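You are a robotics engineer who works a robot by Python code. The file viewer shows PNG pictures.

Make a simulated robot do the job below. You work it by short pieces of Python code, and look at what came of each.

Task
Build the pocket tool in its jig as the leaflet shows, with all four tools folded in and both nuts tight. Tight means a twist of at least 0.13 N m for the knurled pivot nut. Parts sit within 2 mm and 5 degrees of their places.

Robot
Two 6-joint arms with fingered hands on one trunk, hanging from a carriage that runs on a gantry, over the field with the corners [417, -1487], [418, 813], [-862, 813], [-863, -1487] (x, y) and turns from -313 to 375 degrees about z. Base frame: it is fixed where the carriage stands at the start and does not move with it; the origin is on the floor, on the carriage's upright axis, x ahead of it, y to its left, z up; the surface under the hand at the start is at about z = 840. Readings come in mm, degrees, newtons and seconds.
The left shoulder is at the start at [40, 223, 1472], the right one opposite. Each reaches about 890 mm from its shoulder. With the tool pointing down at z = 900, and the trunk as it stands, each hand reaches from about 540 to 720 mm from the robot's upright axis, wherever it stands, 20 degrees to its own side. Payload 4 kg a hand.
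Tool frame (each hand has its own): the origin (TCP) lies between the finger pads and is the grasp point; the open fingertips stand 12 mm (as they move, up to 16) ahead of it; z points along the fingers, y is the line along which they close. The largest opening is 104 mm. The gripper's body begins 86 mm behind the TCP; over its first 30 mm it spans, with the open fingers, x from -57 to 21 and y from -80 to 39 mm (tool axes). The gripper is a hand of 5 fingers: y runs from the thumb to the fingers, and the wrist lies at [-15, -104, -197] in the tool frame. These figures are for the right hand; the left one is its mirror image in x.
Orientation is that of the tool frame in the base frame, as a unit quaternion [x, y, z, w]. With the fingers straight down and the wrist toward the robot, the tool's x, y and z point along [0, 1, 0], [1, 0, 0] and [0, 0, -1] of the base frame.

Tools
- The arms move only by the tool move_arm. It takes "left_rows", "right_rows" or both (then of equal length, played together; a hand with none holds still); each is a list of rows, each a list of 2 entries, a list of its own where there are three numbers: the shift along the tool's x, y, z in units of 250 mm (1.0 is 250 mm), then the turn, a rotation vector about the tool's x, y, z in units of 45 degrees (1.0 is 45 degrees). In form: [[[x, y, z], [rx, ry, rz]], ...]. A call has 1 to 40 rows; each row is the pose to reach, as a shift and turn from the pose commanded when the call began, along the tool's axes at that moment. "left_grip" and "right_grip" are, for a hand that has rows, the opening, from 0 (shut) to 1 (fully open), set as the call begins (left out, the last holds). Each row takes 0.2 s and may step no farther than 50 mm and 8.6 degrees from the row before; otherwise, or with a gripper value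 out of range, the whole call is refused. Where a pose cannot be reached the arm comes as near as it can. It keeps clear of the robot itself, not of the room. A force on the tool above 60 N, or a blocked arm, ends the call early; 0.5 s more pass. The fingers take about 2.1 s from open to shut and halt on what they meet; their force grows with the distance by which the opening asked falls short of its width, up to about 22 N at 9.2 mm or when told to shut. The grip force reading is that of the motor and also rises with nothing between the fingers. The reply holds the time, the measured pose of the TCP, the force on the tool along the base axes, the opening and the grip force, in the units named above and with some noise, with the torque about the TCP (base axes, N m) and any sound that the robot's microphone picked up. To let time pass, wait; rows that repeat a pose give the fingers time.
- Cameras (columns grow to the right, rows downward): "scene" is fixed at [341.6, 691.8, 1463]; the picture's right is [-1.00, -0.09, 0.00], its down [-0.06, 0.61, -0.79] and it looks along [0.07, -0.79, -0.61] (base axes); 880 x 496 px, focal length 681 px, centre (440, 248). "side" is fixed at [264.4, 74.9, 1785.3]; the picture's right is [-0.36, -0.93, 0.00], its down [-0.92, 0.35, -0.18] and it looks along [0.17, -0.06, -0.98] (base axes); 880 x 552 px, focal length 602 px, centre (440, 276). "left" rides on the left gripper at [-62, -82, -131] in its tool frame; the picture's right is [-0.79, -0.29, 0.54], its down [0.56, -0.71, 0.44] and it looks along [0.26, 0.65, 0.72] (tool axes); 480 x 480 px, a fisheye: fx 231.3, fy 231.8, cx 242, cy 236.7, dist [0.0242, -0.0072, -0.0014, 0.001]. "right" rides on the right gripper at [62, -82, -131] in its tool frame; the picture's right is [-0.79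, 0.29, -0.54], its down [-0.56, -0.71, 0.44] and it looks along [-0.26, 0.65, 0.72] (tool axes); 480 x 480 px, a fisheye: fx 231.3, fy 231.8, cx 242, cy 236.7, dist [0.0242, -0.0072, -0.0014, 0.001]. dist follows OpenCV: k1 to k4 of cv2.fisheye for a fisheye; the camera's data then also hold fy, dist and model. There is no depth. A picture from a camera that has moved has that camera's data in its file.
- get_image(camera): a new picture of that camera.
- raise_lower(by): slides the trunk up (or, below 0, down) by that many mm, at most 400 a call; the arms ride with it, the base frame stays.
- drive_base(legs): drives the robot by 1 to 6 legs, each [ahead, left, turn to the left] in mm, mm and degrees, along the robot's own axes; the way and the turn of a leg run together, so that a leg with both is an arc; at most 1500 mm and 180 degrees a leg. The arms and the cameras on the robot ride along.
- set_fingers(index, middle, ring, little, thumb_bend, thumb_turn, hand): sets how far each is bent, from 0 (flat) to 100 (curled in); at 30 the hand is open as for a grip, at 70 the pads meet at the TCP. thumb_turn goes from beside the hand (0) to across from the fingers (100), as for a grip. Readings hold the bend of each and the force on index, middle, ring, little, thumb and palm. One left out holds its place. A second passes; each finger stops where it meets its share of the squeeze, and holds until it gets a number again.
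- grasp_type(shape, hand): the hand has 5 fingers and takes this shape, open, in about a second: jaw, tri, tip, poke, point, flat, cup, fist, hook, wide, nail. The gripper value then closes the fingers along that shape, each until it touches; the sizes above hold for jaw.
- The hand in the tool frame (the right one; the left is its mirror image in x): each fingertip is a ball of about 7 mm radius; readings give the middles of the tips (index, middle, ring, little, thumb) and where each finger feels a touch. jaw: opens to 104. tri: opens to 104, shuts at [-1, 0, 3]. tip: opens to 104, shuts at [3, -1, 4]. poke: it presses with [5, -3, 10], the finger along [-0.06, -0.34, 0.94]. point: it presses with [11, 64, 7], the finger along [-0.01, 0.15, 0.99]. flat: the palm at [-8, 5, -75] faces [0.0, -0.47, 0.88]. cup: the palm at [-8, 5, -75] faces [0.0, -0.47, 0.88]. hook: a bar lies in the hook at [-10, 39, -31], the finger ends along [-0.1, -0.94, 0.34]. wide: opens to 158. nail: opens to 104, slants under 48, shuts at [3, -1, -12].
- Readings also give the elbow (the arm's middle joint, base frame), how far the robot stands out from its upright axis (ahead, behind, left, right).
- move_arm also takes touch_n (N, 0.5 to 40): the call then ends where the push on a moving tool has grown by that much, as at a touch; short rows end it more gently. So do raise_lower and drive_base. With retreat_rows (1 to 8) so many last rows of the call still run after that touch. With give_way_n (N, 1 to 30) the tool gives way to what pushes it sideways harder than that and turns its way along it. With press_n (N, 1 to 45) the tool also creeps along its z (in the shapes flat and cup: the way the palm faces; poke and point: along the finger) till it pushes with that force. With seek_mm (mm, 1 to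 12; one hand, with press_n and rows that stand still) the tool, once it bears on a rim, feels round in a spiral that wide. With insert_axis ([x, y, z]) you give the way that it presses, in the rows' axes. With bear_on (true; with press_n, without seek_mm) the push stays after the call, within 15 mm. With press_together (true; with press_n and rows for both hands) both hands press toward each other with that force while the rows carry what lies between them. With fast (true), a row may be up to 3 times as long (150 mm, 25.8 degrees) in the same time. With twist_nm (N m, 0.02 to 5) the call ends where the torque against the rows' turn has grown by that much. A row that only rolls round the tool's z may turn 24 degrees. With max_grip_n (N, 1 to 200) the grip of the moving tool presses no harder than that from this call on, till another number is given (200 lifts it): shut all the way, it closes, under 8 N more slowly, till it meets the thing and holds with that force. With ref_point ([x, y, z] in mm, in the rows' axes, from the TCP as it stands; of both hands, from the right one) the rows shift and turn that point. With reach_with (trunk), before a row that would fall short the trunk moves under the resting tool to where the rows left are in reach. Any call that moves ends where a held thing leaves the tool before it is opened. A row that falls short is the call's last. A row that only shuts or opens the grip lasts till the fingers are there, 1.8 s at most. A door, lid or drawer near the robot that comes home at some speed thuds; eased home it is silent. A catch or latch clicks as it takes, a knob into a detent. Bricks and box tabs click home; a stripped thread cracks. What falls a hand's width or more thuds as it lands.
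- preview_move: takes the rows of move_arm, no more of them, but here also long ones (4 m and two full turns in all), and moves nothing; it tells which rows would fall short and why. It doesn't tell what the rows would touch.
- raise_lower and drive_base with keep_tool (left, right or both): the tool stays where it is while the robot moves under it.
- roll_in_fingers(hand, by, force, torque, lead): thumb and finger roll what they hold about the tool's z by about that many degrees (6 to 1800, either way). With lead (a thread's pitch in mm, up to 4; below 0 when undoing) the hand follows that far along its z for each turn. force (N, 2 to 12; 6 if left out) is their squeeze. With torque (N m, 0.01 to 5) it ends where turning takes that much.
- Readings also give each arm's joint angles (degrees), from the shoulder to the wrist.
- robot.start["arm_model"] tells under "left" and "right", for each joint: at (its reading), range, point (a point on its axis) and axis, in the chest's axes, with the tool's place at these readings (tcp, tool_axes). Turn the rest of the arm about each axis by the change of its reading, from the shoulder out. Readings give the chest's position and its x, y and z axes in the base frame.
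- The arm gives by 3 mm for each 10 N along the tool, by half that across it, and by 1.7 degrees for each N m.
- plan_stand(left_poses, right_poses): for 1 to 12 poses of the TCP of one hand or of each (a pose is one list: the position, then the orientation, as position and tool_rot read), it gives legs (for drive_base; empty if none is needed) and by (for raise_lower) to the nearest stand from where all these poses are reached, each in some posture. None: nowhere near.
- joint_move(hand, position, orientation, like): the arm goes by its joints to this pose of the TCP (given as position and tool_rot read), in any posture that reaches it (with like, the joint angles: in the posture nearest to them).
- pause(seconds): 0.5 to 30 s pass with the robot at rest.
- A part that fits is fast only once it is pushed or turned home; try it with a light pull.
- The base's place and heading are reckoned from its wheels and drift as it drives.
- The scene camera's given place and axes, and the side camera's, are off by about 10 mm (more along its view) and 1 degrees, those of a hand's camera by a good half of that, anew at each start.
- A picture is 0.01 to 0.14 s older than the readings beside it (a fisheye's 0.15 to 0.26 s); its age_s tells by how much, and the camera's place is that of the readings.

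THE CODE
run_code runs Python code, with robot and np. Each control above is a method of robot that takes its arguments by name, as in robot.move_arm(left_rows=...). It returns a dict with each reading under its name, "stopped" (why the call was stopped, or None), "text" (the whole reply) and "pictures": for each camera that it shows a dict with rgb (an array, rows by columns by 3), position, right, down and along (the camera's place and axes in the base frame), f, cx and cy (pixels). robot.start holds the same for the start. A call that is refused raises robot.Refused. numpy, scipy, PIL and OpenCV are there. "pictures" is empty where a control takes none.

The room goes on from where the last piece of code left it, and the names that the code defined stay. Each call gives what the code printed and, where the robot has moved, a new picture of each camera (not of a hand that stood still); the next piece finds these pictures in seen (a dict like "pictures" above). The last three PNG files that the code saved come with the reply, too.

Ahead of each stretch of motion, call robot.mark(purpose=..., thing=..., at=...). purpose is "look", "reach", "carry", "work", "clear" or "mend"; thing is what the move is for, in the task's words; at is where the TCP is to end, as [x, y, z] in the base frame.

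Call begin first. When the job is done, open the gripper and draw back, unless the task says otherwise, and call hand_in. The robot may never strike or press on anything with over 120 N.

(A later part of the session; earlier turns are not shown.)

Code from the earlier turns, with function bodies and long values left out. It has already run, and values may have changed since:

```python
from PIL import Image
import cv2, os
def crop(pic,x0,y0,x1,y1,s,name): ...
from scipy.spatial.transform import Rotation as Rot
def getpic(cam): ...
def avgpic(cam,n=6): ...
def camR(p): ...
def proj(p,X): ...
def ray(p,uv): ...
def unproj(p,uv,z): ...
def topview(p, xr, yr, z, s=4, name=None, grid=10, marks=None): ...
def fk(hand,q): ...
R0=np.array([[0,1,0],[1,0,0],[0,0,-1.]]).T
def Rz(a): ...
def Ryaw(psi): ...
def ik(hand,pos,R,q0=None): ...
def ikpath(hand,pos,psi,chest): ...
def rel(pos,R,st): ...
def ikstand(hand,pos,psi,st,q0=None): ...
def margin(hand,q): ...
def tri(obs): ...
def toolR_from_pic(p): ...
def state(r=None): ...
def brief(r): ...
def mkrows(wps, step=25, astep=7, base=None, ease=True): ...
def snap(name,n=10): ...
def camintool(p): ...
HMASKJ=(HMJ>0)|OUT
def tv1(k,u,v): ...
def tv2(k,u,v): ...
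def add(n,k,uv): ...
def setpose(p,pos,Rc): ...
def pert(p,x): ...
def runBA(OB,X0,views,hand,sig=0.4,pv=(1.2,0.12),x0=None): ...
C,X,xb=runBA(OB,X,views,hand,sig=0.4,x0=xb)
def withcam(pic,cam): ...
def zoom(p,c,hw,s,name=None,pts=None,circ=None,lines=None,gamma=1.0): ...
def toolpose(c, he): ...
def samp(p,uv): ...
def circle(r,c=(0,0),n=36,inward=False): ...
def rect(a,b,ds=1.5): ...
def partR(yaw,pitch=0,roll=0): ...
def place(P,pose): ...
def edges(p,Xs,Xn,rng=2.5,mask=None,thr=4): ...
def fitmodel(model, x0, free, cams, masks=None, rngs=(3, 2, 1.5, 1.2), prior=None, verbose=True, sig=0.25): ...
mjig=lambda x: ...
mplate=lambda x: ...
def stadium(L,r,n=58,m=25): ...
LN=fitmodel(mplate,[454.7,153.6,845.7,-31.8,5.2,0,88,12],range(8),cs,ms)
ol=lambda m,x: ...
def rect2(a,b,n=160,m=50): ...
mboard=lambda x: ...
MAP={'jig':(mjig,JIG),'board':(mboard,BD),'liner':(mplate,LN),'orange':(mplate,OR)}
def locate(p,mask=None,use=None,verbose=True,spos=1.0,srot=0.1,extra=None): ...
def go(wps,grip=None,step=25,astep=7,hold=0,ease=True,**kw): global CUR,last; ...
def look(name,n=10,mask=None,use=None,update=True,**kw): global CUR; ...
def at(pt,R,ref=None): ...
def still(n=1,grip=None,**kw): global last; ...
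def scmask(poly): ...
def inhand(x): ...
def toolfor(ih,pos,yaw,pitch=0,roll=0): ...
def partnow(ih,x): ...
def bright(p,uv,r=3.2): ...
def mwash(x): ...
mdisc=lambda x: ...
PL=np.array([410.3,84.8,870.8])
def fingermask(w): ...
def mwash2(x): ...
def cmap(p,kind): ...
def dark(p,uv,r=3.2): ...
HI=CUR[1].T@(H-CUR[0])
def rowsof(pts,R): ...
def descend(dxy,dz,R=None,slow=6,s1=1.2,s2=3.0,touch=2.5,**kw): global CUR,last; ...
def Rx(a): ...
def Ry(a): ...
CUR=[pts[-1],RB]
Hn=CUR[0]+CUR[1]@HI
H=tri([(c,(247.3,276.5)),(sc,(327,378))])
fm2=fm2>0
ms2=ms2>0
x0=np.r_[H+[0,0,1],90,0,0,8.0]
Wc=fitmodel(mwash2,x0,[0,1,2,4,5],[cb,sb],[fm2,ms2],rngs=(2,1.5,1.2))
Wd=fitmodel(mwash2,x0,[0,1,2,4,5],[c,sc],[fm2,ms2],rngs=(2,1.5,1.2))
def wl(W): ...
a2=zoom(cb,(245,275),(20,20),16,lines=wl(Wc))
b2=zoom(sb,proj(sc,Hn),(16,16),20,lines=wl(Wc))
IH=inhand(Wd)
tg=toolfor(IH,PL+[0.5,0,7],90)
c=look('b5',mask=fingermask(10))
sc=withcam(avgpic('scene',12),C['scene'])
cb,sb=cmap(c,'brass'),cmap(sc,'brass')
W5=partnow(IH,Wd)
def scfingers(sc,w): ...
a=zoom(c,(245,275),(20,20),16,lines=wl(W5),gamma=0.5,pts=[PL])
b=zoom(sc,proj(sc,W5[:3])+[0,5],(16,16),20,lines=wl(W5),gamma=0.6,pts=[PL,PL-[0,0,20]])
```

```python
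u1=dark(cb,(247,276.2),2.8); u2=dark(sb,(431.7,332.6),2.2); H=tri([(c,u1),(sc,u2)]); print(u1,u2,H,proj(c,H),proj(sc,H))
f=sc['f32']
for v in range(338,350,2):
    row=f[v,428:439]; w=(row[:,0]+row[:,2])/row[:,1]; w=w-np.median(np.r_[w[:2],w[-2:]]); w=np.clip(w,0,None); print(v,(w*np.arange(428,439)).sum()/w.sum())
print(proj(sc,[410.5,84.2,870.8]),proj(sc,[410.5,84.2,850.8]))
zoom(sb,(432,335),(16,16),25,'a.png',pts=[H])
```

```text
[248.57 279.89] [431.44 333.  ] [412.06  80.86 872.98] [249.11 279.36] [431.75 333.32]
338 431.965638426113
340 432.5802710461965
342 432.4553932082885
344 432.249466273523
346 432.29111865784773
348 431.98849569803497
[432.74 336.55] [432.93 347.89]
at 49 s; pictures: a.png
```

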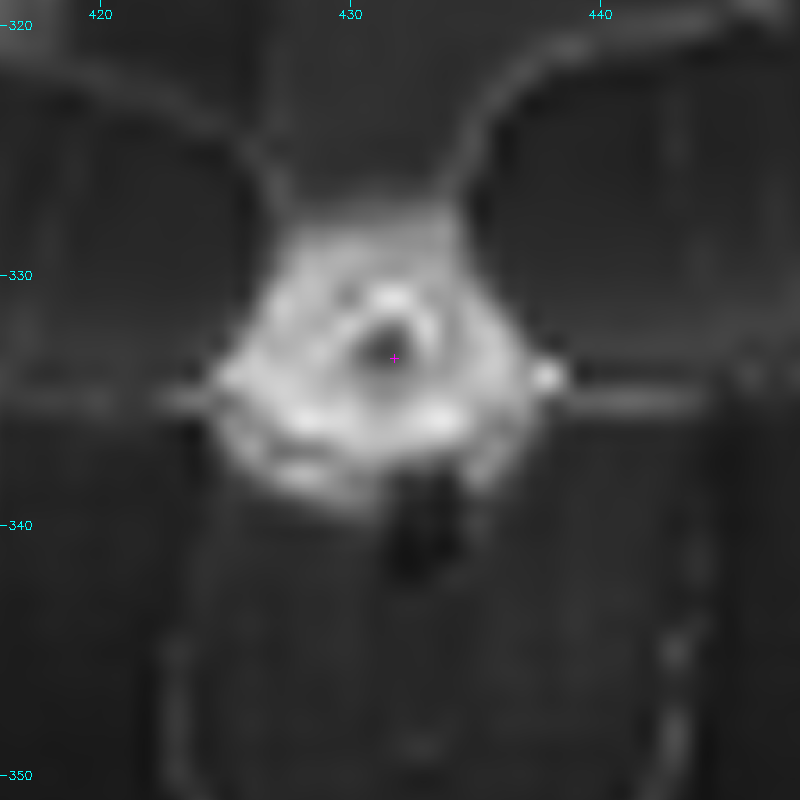

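```python
H=tri([(c,(246.9,276.2)),(sc,u2)]); print(H); HI=CUR[1].T@(H-CUR[0])
PL=np.array([410.5,84.2,870.8])
go([(PL+[0,0,2.6]-CUR[1]@HI,CUR[1])],step=2,hold=1)
c=look('b6',mask=fingermask(10))
sc=withcam(avgpic('scene',12),C['scene']); cb,sb=cmap(c,'brass'),cmap(sc,'brass')
Hn=CUR[0]+CUR[1]@HI; u2=dark(sb,proj(sc,Hn),2.2); print(Hn,proj(sc,Hn),u2,tri([(c,(246.9,276.2)),(sc,u2)]))
a=zoom(c,(245,275),(20,20),16,gamma=0.5,pts=[PL,Hn]); b=zoom(sc,proj(sc,Hn)+[0,5],(16,16),20,gamma=0.6,pts=[Hn,PL,PL-[0,0,20]])
Image.fromarray(np.hstack([a,b])).save('a.png')
```

```text
[412.11  84.08 876.7 ]
t 50.0 pos [410.1  85.  868.6] rpy [12.22  3.97 -9.54] F [-1.1, 1.4, 0.5]  T [-0.01, 0.02, 0.01] w 8.3 gf 3.3 ff [2.6, 0.0, 0.0, 0.0, 2.6, 0.0] stopped None
   tips [7.5, 9.7, -11.2] [0.2, -14.9, -13.7] q [-15.4, 19.7, 0.0, 95.8, 24.3, -45.4, 13.1]
   >> right joints allow a turn about the tool's z of: [170.0, -160.0]
loc d [ 1.23 -0.55 -0.15 -0.06  0.04  0.17] sd [0.28 0.26 0.2 ] n 440 med 0.19 tool [410.07  83.51 869.95] [12.24  4.11 -9.47]
   seen - expected [ 0.97 -0.15  0.99] [-0.15  0.07  0.03]
[411.48  84.06 874.39] [431.93 334.35] [432.71 335.95] [411.31  84.07 872.62]
at 50 s; pictures: scene, right, side, a.png
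```

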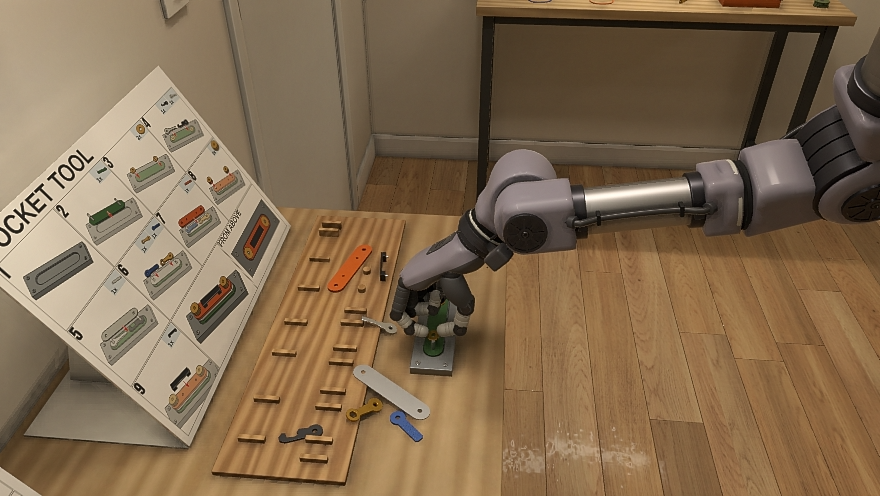

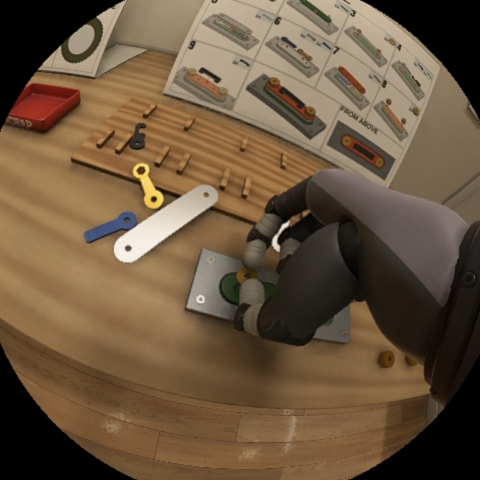

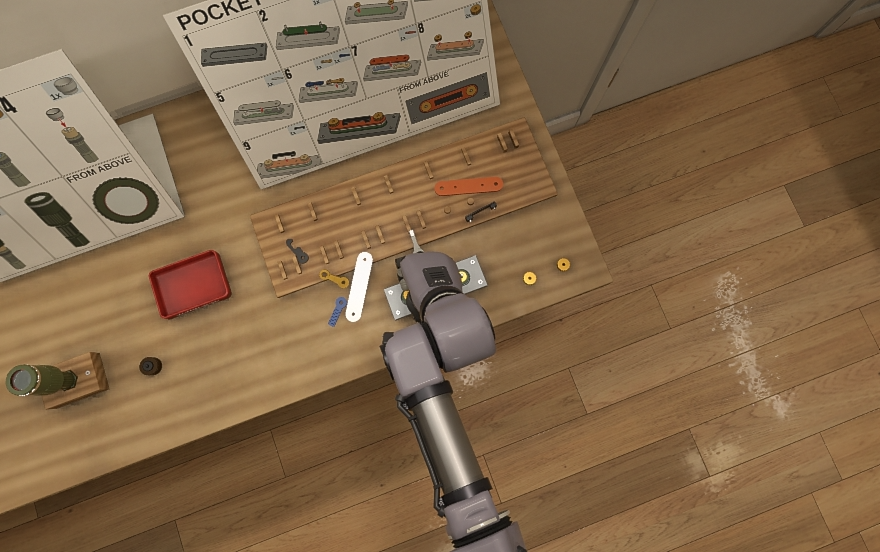

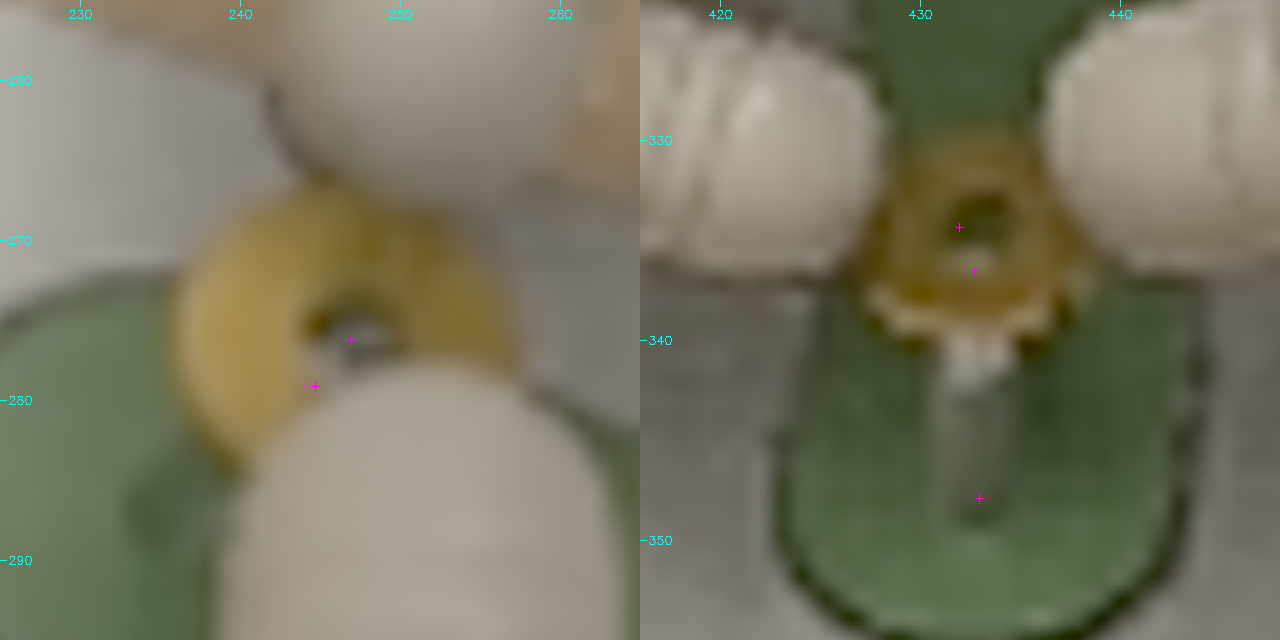

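```python
descend((-0.1,0.0),22.5,touch=2.2)
c=look('b7',mask=fingermask(10))
sc=withcam(avgpic('scene',12),C['scene']); Hn=CUR[0]+CUR[1]@HI; print(Hn)
a=zoom(c,(245,275),(30,30),12,pts=[PL,Hn],gamma=0.5); b=zoom(sc,(432,342),(18,18),20,pts=[PL,Hn],gamma=0.6)
Image.fromarray(np.hstack([a,b])).save('a.png')
```

```text
t 52.2 pos [410.4  85.2 858.5] rpy [12.31  3.89 -9.54] F [1.5, 0.0, -0.8]  T [0.01, 0.0, 0.01] w 6.2 gf 2.6 ff [2.7, 0.0, 0.1, 0.0, 1.4, 0.1] stopped stopped in row 9 (right hand): the force on the tool changed by as much as was asked; the commanded pose now lies on the row's line, as far along as the tool got
   tips [7.8, 7.1, -11.7] [-0.3, -13.3, -13.8] q [-14.8, 19.1, 0.0, 93.7, 24.6, -44.1, 11.9]
   >> right joints allow a turn about the tool's z of: [170.0, -160.0]
   >> stopped in row 9 (right hand): the force on the tool changed by as much as was asked; the commanded pose now lies on the row's line, as far along as the tool got
   rows 13 touch [[4.4, 2.0, -6.8], None, None, None, [2.5, -7.6, -12.6]]
loc d [ 0.58  0.38  0.57 -0.06  0.08  0.19] sd [0.26 0.23 0.18] n 439 med 0.21 tool [409.55  83.52 858.92] [12.22  4.09 -9.47]
   seen - expected [-0.42  0.01 11.47] [-0.02 -0.01  0.  ]
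[410.96  84.07 863.36]
at 52 s; pictures: scene, right, side, a.png
```

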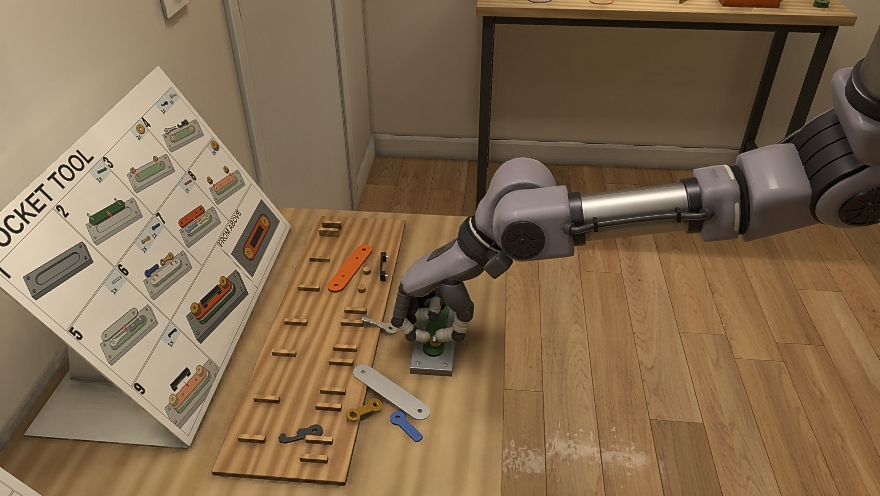

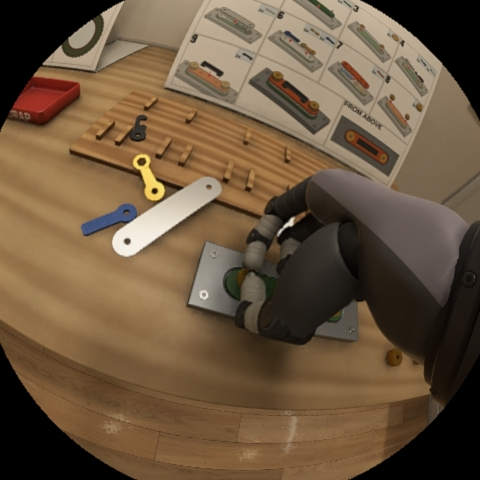

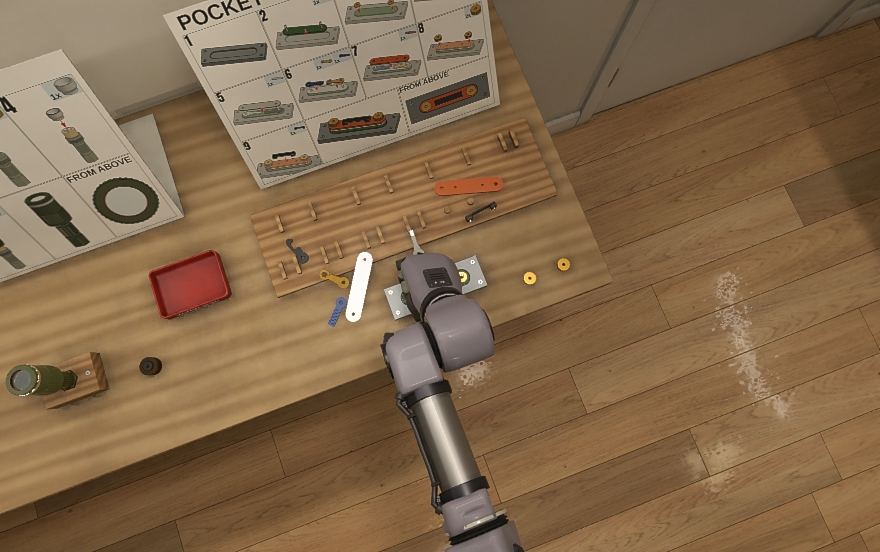

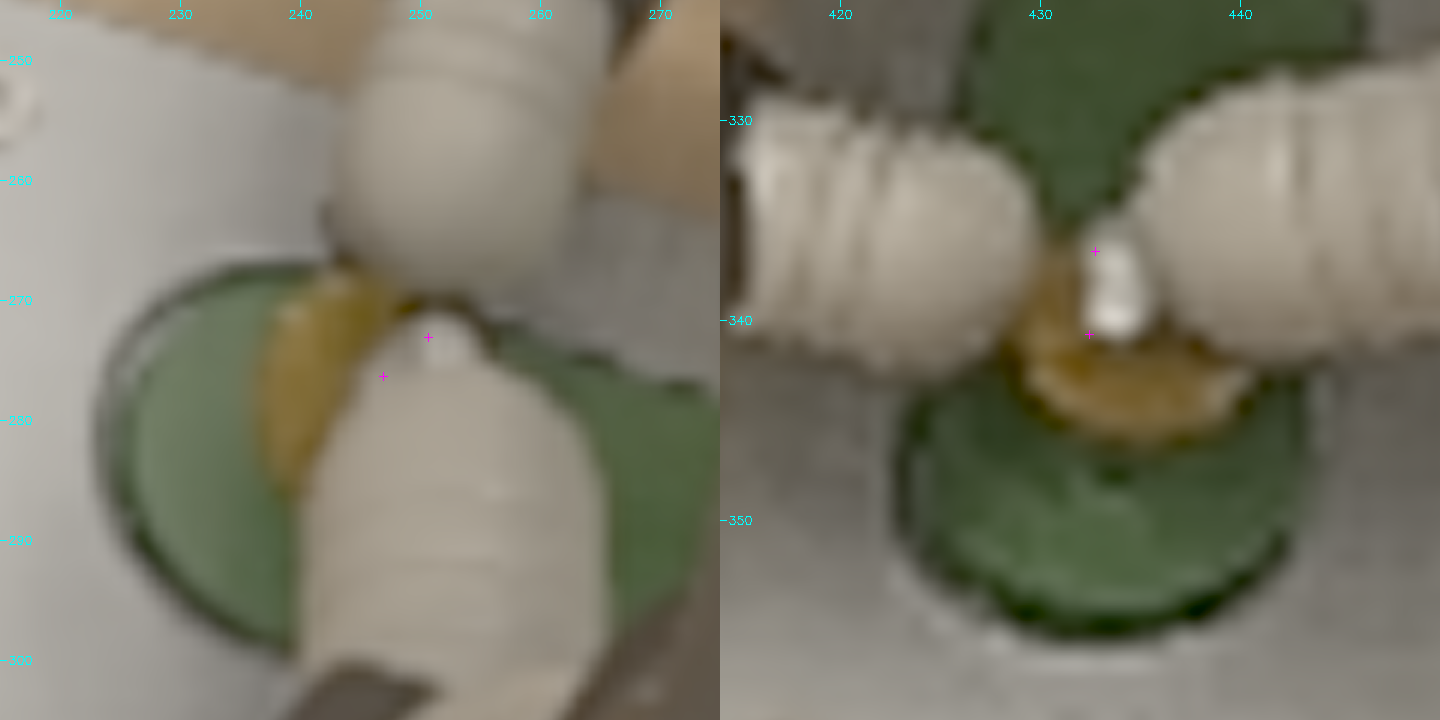

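```python
robot.mark(purpose='clear',thing='second washer',at=[410,83,880])
still(2,grip=0.22)
c=look('b8',mask=fingermask(23))
sc=withcam(avgpic('scene',12),C['scene'])
a=zoom(c,(245,280),(30,30),12,pts=[PL],gamma=0.5); b=zoom(sc,(432,342),(18,18),20,pts=[PL],gamma=0.6)
Image.fromarray(np.hstack([a,b])).save('a.png')
```

```text
t 54.0 pos [410.3  85.1 858.7] rpy [12.31  3.89 -9.54] F [0.4, 0.7, 0.3] [0.28, -0.14, 0.08] T [0.01, 0.0, 0.0] w 23.3 gf 0.1 ff [0.1, 0.0, 0.0, 0.0, 0.1, 0.0] stopped None
   tips [8.6, 18.4, -11.8] [-0.1, -20.5, -12.8] q [-14.8, 19.1, 0.0, 93.7, 24.6, -44.1, 11.9]
   >> right joints allow a turn about the tool's z of: [170.0, -160.0]
   touch None
loc d [ 0.61  0.22  0.66 -0.07  0.08  0.18] sd [0.27 0.23 0.18] n 438 med 0.20 tool [409.41  83.43 859.01] [12.22  4.1  -9.46]
   seen - expected [-0.13 -0.09  0.09] [0.   0.01 0.  ]
at 54 s; pictures: scene, right, side, a.png
```

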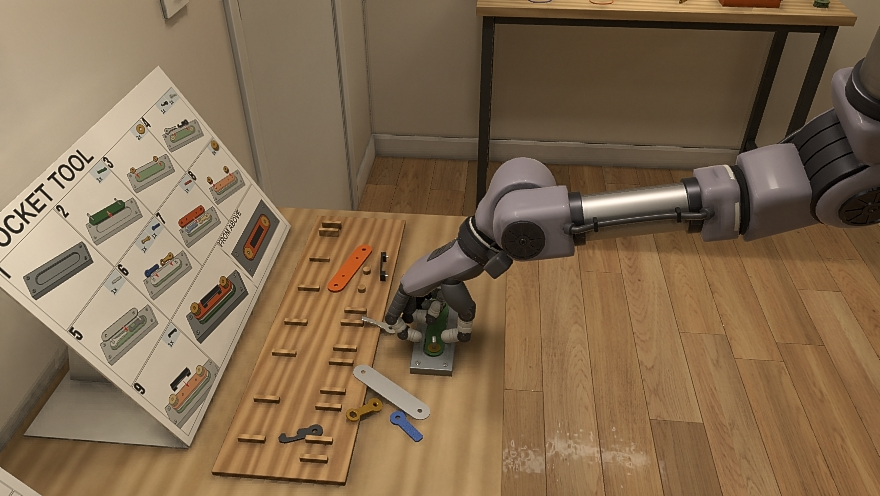

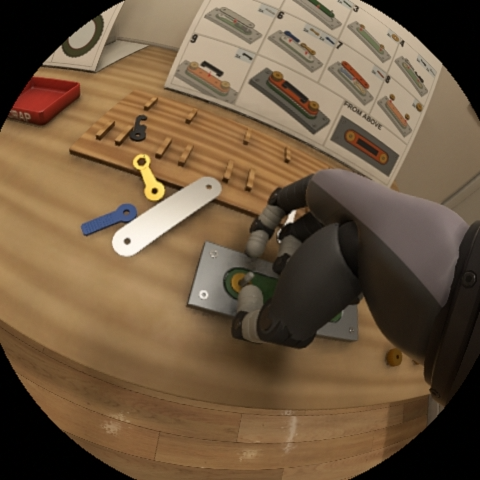

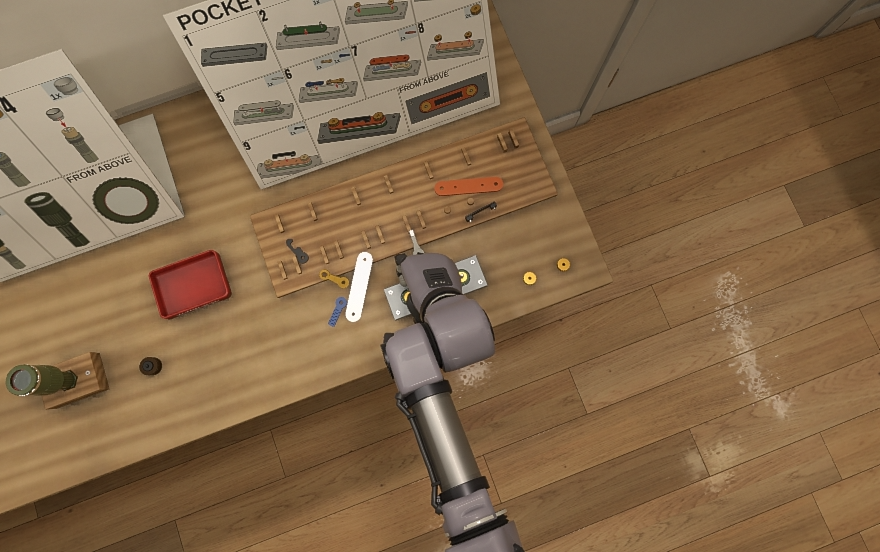

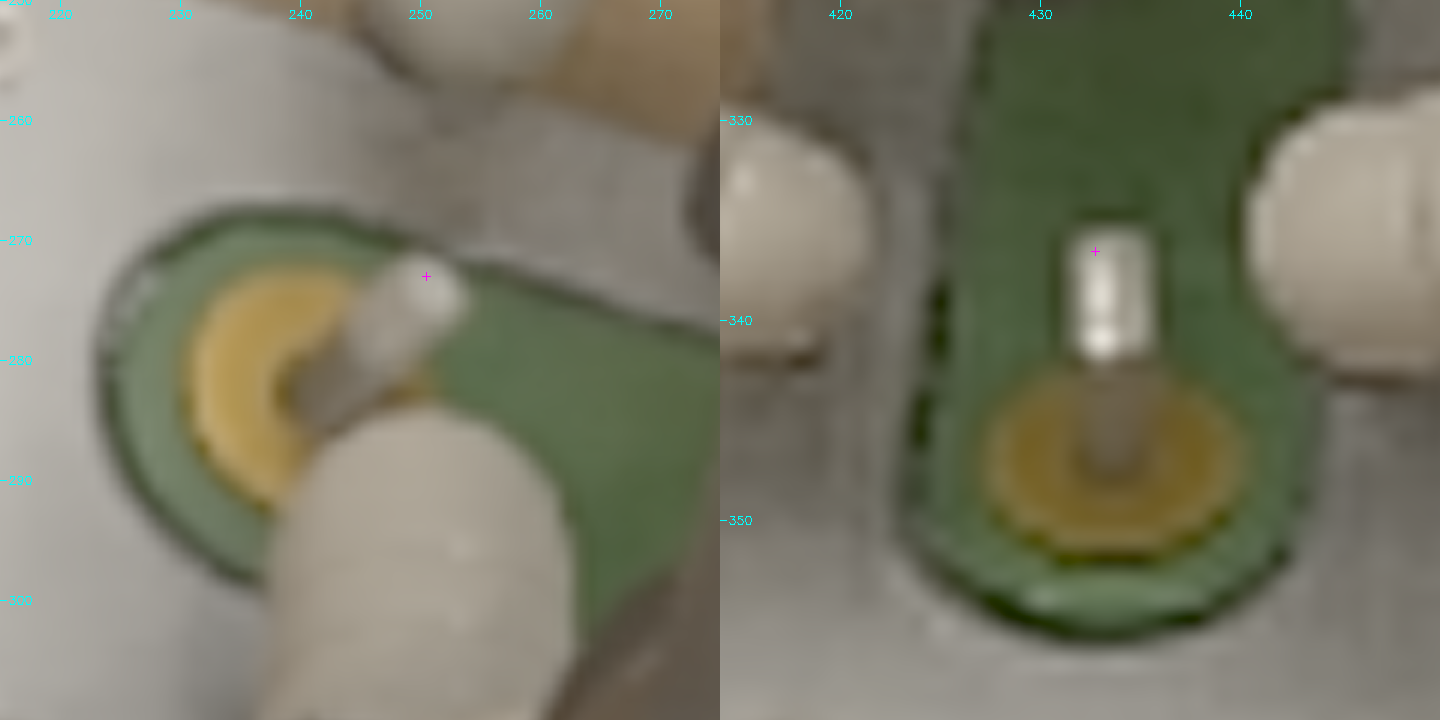

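```python
def planeview(p,pose,xr,yr,s=10,gamma=0.7,P=None):
    W=int((xr[1]-xr[0])*s); H=int((yr[1]-yr[0])*s)
    xx,yy=np.meshgrid(xr[0]+(np.arange(W)+.5)/s,yr[1]-(np.arange(H)+.5)/s)
    uv=proj(p,place(np.c_[xx.ravel(),yy.ravel()],pose)).reshape(H,W,2).astype(np.float32)
    src=p['f32'] if p.get('f32') is not None else p['rgb'].astype(np.float32)
    im=(np.clip(cv2.remap(src,uv[...,0],uv[...,1],cv2.INTER_CUBIC)/255,0,1)**gamma*255).astype(np.uint8)
    for x in range(int(np.ceil(xr[0]/5)*5),int(xr[1]),5): u=int((x-xr[0])*s); cv2.line(im,(u,0),(u,6),(0,255,255),1); cv2.putText(im,str(x),(u-8,18),0,0.35,(0,255,255),1)
    for y in range(int(np.ceil(yr[0]/5)*5),int(yr[1]),5): v=int((yr[1]-y)*s); cv2.line(im,(0,v),(6,v),(0,255,255),1); cv2.putText(im,str(y),(8,v+4),0,0.35,(0,255,255),1)
    if P is not None:
        for q in P: cv2.circle(im,(int((q[0]-xr[0])*s),int((yr[1]-q[1])*s)),1,(255,0,255),-1)
    return im
tipD=tri([(C['v4'],(276.8,241.5)),(C['side'],(411.3,230.2)),(C['scene'],(361.3,317.5))]); print(tipD)
DR=np.array([471.9,47,845.3,-2.5,23,0]); FI=np.array([441.9,189,841.3,136.5,0,0]); SP=np.array([470.4,174.9,845.2,48.5,15,-14]); OP=np.array([529.9,222.1,849.8,17,0,0])
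ims=[[planeview(C[k],x,(-13,47),(-13,13),8) for k in ks] for x,ks in [(DR,['w1','v4','b4']),(FI,['b2','g7','v3']),(SP,['b2','g7','v3']),(OP,['b2','b1','v1'])]]
Image.fromarray(np.vstack([np.hstack(r) for r in ims])).save('a.png')
```

```text
[508.63  44.97 858.18]
at 54 s; pictures: a.png
```

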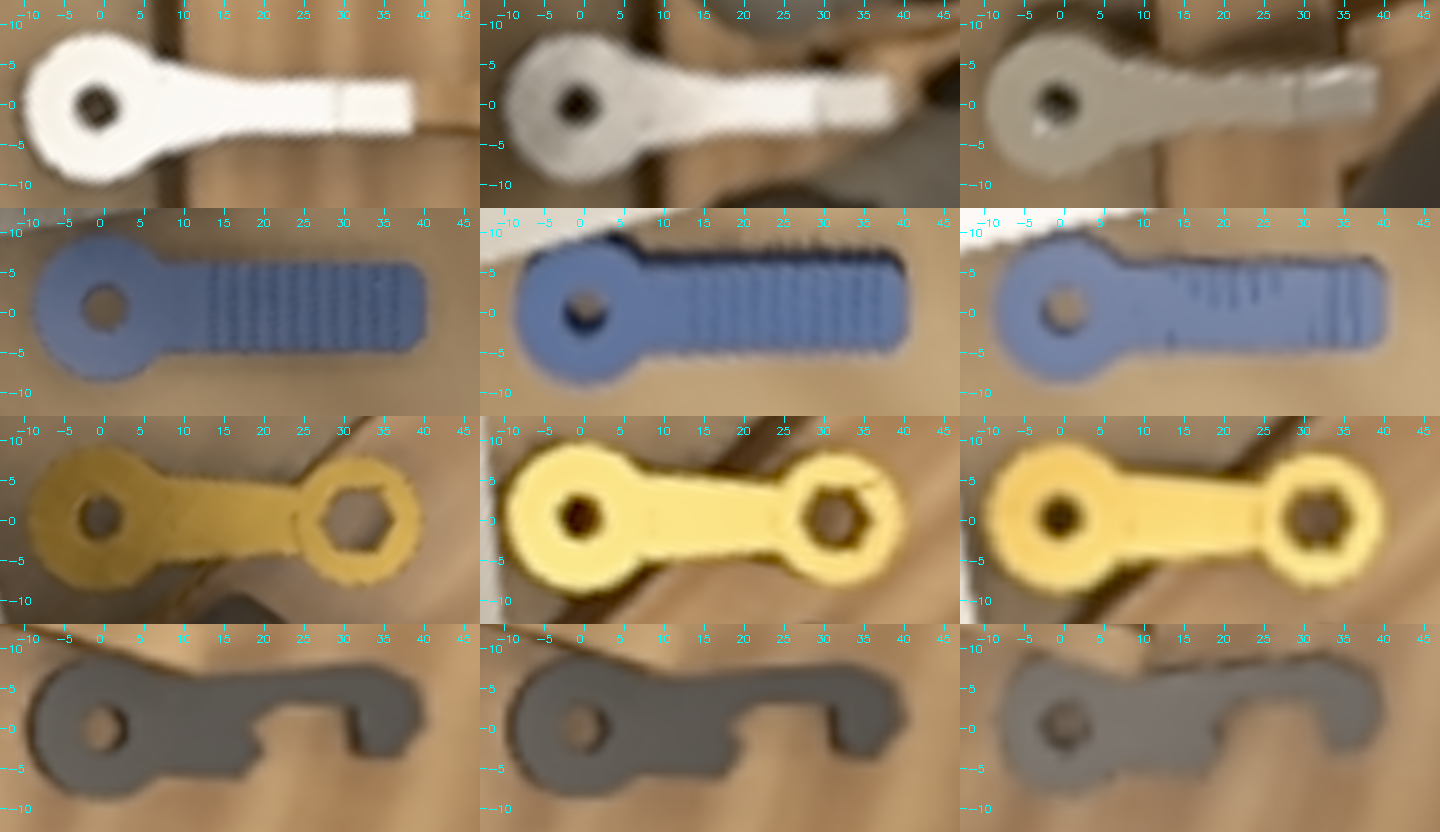

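```python
def polyline(pts,ds=1.0):
    P=[];N=[]; pts=np.array(pts,float)  # counter-clockwise
    for a,b in zip(pts[:-1],pts[1:]):
        L=np.linalg.norm(b-a); n=max(int(L/ds),1); t=(b-a)/L
        for f in (np.arange(n)+.5)/n: P.append(a+(b-a)*f); N.append((t[1],-t[0]))
    return np.array(P),np.array(N)
def arc(r,a0,a1,c=(0,0),n=40):
    a=np.radians(np.linspace(a0,a1,n)); N=np.c_[np.cos(a),np.sin(a)]; return np.array(c)+r*N,N
def cat(*s): return np.concatenate([q[0] for q in s]),np.concatenate([q[1] for q in s])
head=arc(9,42,318)
SH={'driver':cat(head,polyline([(8,-5.3),(16,-3.3),(39,-3.3)]),polyline([(39.6,-2.5),(39.6,2.5)]),polyline([(39,3.3),(16,3.3),(8,5.3)])),
'file':cat(head,polyline([(8,-5.5),(37.5,-5.5)]),polyline([(40,-3),(40,3)]),polyline([(37.5,5.5),(8,5.5)])),
'spanner':cat(head,polyline([(8,-5.4),(24,-4.2)]),arc(8,-140,140,(32,0),36),polyline([(24,4.2),(8,5.4)])),
'opener':cat(head,polyline([(8,-6),(17.5,-6)]),polyline([(23,3),(30,3)]),polyline([(32,-3.8),(36.5,-3.8),(40,1),(38,5.7),(33,7.8),(12,6.2),(8,6.1)]))}
mdrv=lambda x:SH['driver']; mfile=lambda x:SH['file']; mspan=lambda x:SH['spanner']; mopen=lambda x:SH['opener']
fmk=fingermask(37)|fingermask(10)|fingermask(23)
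def fitset(m,x,ks,free=range(6),**kw): return fitmodel(m,x,free,[C[k] for k in ks],[None if k in('side','scene') else (HMASKJ if k in('v0','v1') else fmk) for k in ks],rngs=(2,1.5,1.2),**kw)
DR=fitset(mdrv,DR,['v2','w1','w2','w5','g5','g7','b1','b2','b4','side','scene'])
FI=fitset(mfile,FI,['v2','v3','v4','g1','g7','b1','b2','b4','b5','side','scene'])
SP=fitset(mspan,SP,['v2','v3','v4','g1','g7','b1','b2','b4','b5','side','scene'])
OP=fitset(mopen,OP,['v2','v3','v4','g1','b1','b2','b4','b5','side','scene'])
LN=fitset(mplate,LN,['v2','v3','v4','g1','g7','b1','b2','b4','b5','side','scene'],free=range(8)); MAP['liner']=(mplate,LN)
ims=[[planeview(C[k],x,(-13,47),(-13,13),8,P=m(x)[0]) for k in ks] for m,x,ks in [(mdrv,DR,['w1','v4','b4']),(mfile,FI,['b2','g7','v3']),(mspan,SP,['b2','g7','v3']),(mopen,OP,['b2','b1','v2'])]]
Image.fromarray(np.vstack([np.hstack(r) for r in ims])).save('a.png')
lp=np.array([739,40,975,-90,0,0.]); 
nrm=np.cross(X['LBR']-X['LBL'],X['LTL']-X['LBL']); lp[:3]=(X['LBL']+X['LBR']+X['LTL']+X['LTR'])/4; lp[5]=np.degrees(np.arctan2(X['LTL'][2]-X['LBL'][2],X['LTL'][0]-X['LBL'][0]))
Image.fromarray(np.vstack([planeview(C['v0'],lp,(5,210),(-60,125),4.5,1.0)])).save('b.png')
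Image.fromarray(np.vstack([planeview(C['b4'],lp,(-210,5),(-150,40),5,1.0)])).save('c.png')
```

```text
fit [471.33  46.6  844.99  -1.9   21.21   0.93] sd [0.04 0.03 0.05 0.1  0.16 0.4 ] [(107, 0.17), (107, 0.16), (107, 0.19), (107, 0.2), (78, 0.16), (78, 0.22), (67, 0.19), (30, 0.16), (84, 0.17), (107, 0.12), (107, 0.13)]
fit [441.39 188.89 841.87 136.86  -0.54   0.23] sd [0.03 0.03 0.05 0.08 0.15 0.29] [(104, 0.27), (104, 0.23), (104, 0.09), (104, 0.09), (104, 0.12), (104, 0.18), (104, 0.19), (104, 0.11), (104, 0.15), (104, 0.28), (104, 0.32)]
fit [469.8  174.74 845.09  48.14  15.   -16.38] sd [0.04 0.03 0.06 0.09 0.15 0.6 ] [(107, 0.19), (108, 0.08), (108, 0.14), (108, 0.16), (108, 0.09), (97, 0.26), (93, 0.24), (100, 0.34), (108, 0.08), (108, 0.15), (108, 0.17)]
fit [529.56 221.79 848.77  18.35   3.77  -2.88] sd [0.06 0.04 0.08 0.11 0.16 0.63] [(100, 0.26), (95, 0.23), (95, 0.42), (94, 0.4), (96, 0.27), (97, 0.22), (86, 0.24), (93, 0.34), (99, 0.26), (100, 0.24)]
fit [454.57 153.53 845.71 -31.86   5.18   4.14  88.05  12.18] sd [0.04 0.02 0.03 0.03 0.05 0.13 0.08 0.01] [(144, 0.11), (162, 0.1), (162, 0.14), (162, 0.09), (162, 0.09), (126, 0.13), (127, 0.11), (118, 0.11), (162, 0.09), (162, 0.12), (162, 0.1)]
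at 54 s; pictures: a.png, b.png, c.png
```

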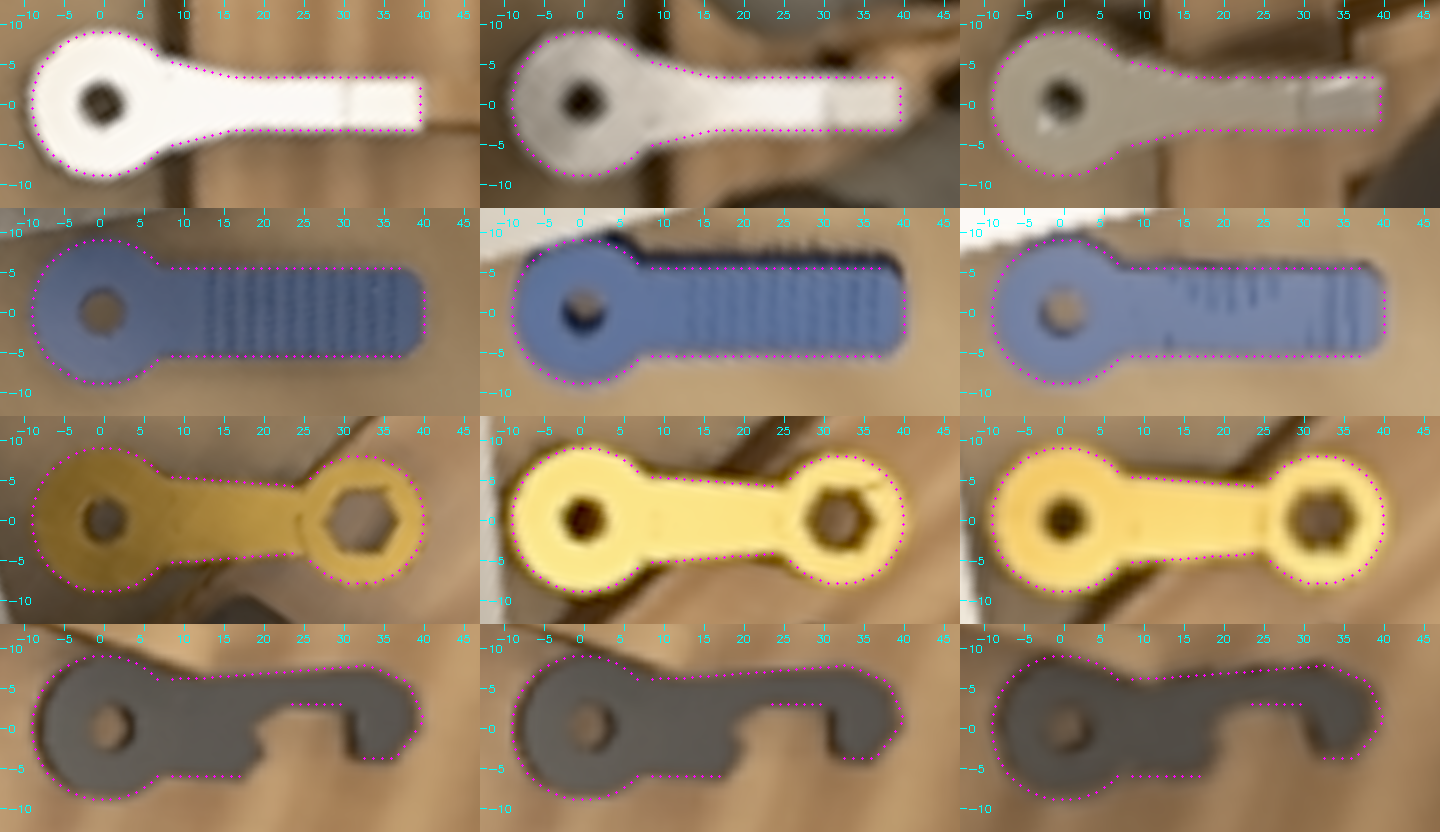

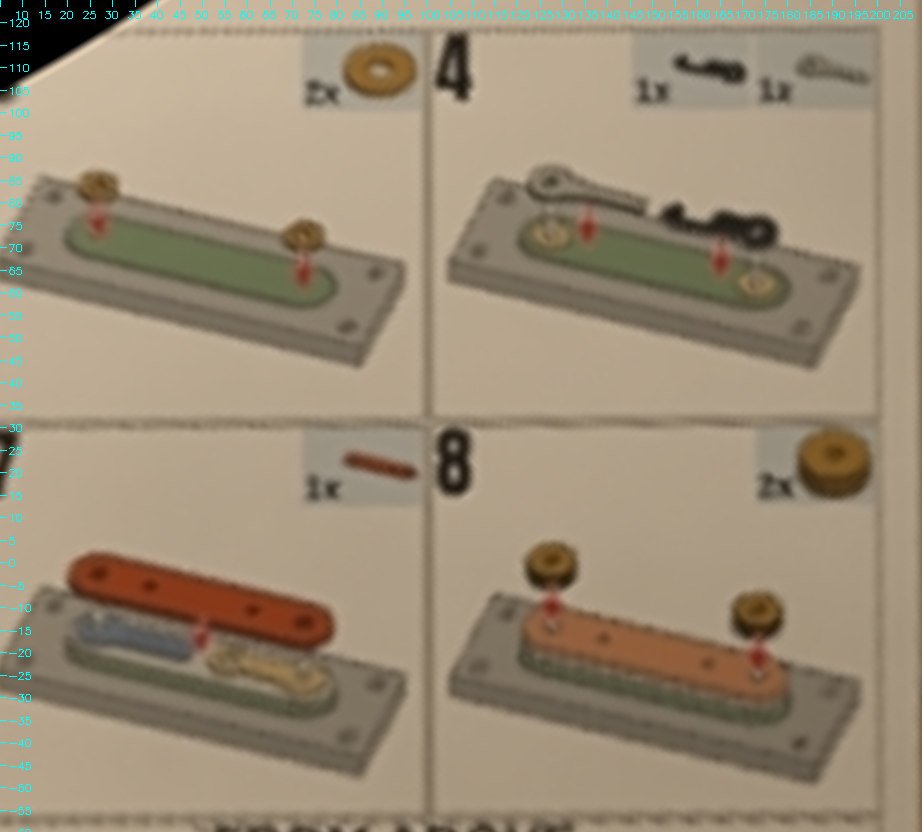

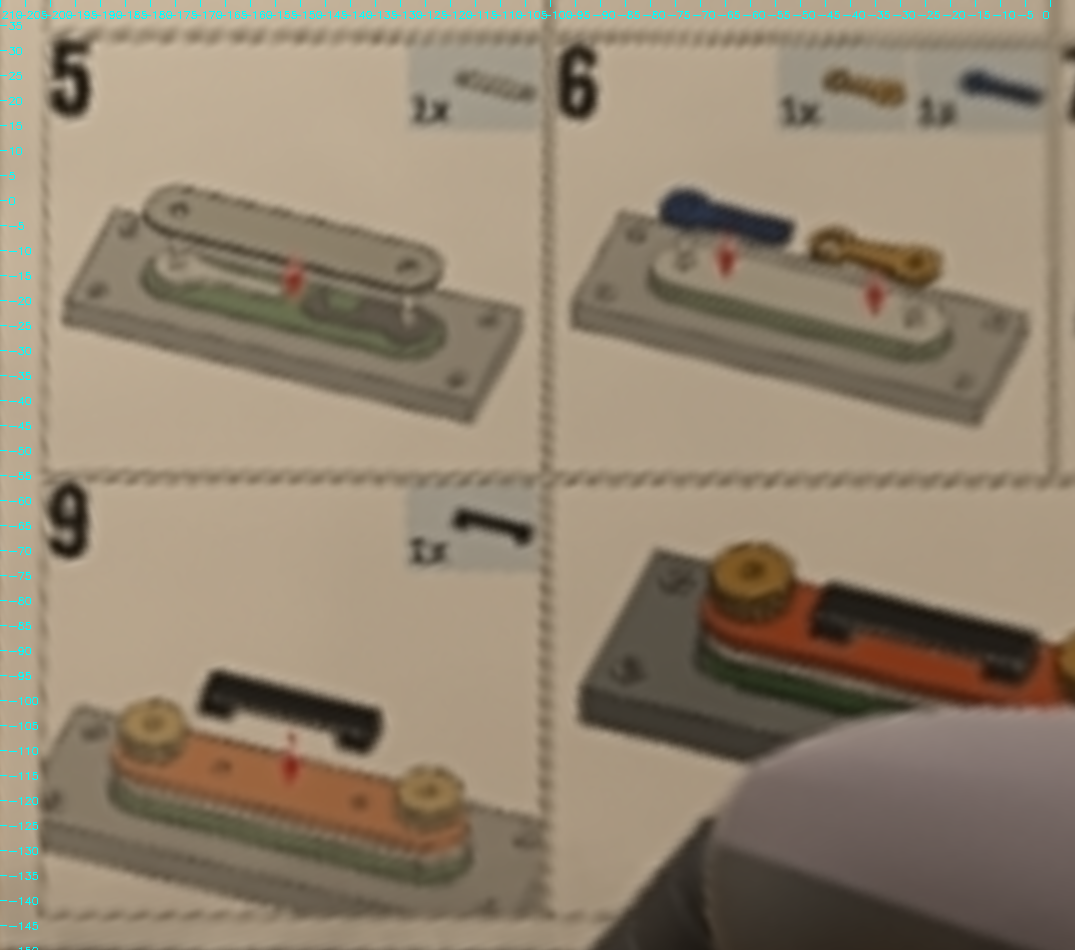

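```python
def graspR(x,off,flip=False):
    # tool orientation for a part pose; local +x along tool +x (or tool -x if flip), turned by the pinch's skew
    return partR(*x[3:6])@Rz((180 if flip else 0)-90-off)@R0
def graspP(x,lx,depth=3.0,ly=0): return x[:3]+partR(*x[3:6])@[lx,ly,-depth]
DRg=DR.copy(); DRg[5]=0
RD=graspR(DRg,17,True); pD=graspP(DRg,12.5); print(pD,Rot.from_matrix(RD@R0.T).as_euler('xyz',degrees=True))
PIN=np.array([3.9,0.0,-3.8])
tg=at(pD+[0,0,16],RD)
def slerp(Ra,Rb,f): return Rot.from_rotvec(Rot.from_matrix(Rb@Ra.T).as_rotvec()*f).as_matrix()@Ra
wps=[(CUR[0]+[0,0,22],CUR[1]),(CUR[0]+[12,-4,36],slerp(CUR[1],RD,0.15)),(tg[0]+[-4,2,24],slerp(CUR[1],RD,0.95)),(tg[0]+[0,0,12],RD),tg]
print(robot.preview_move(right_rows=mkrows(wps+[at(pD,RD)],base=CUR))['text'])
robot.mark(purpose='reach',thing='screwdriver',at=at(pD,RD)[0].round(0).tolist())
go(wps,step=16,astep=7.5,hold=1,grip=0.17)
c=look('d1',mask=fingermask(18)|fingermask(10)); print('pinch',CUR[0]+CUR[1]@PIN)
sc=withcam(avgpic('scene',12),C['scene'])
zoom(c,(235,275),(70,60),9,'a.png',lines=[ol(mdrv,DR)],gamma=0.7,pts=[CUR[0]+CUR[1]@PIN])
```

```text
[484.06  46.18 846.72] [-20.36  -6.07  72.19]
every row is in reach
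right fingertips at the last pose, as now bent (base frame): [[483.0, 66.0, 855.0], [480.0, 39.0, 892.0], [489.0, 31.0, 906.0], [500.0, 23.0, 916.0], [478.0, 27.0, 855.0]]
t 57.4 pos [490.3  45.9 862.1] rpy [-20.35  -6.64  72.21] F [0.1, 0.2, 0.6]  T [-0.03, -0.01, 0.03] w 16.5 gf 0.1 ff [0.0, 0.1, 0.0, 0.1, 0.0, 0.0] stopped None
   tips [6.4, 14.6, -11.0] [0.7, -16.5, -12.6] q [6.6, 29.2, 0.0, 68.1, 77.9, -60.5, -107.6]
   >> right joints allow a turn about the tool's z of: [60.0, -90.0]
loc d [ 0.2  -0.97  0.09  0.08  0.02  0.13] sd [0.22 0.19 0.1 ] n 538 med 0.35 tool [490.57  47.08 863.63] [-20.63  -6.41  72.04]
   seen - expected [1.7  2.21 3.11] [ 0.24 -0.36 -0.18]
pinch [485.75  48.39 865.8 ]
at 57 s; pictures: scene, right, side, a.png
```

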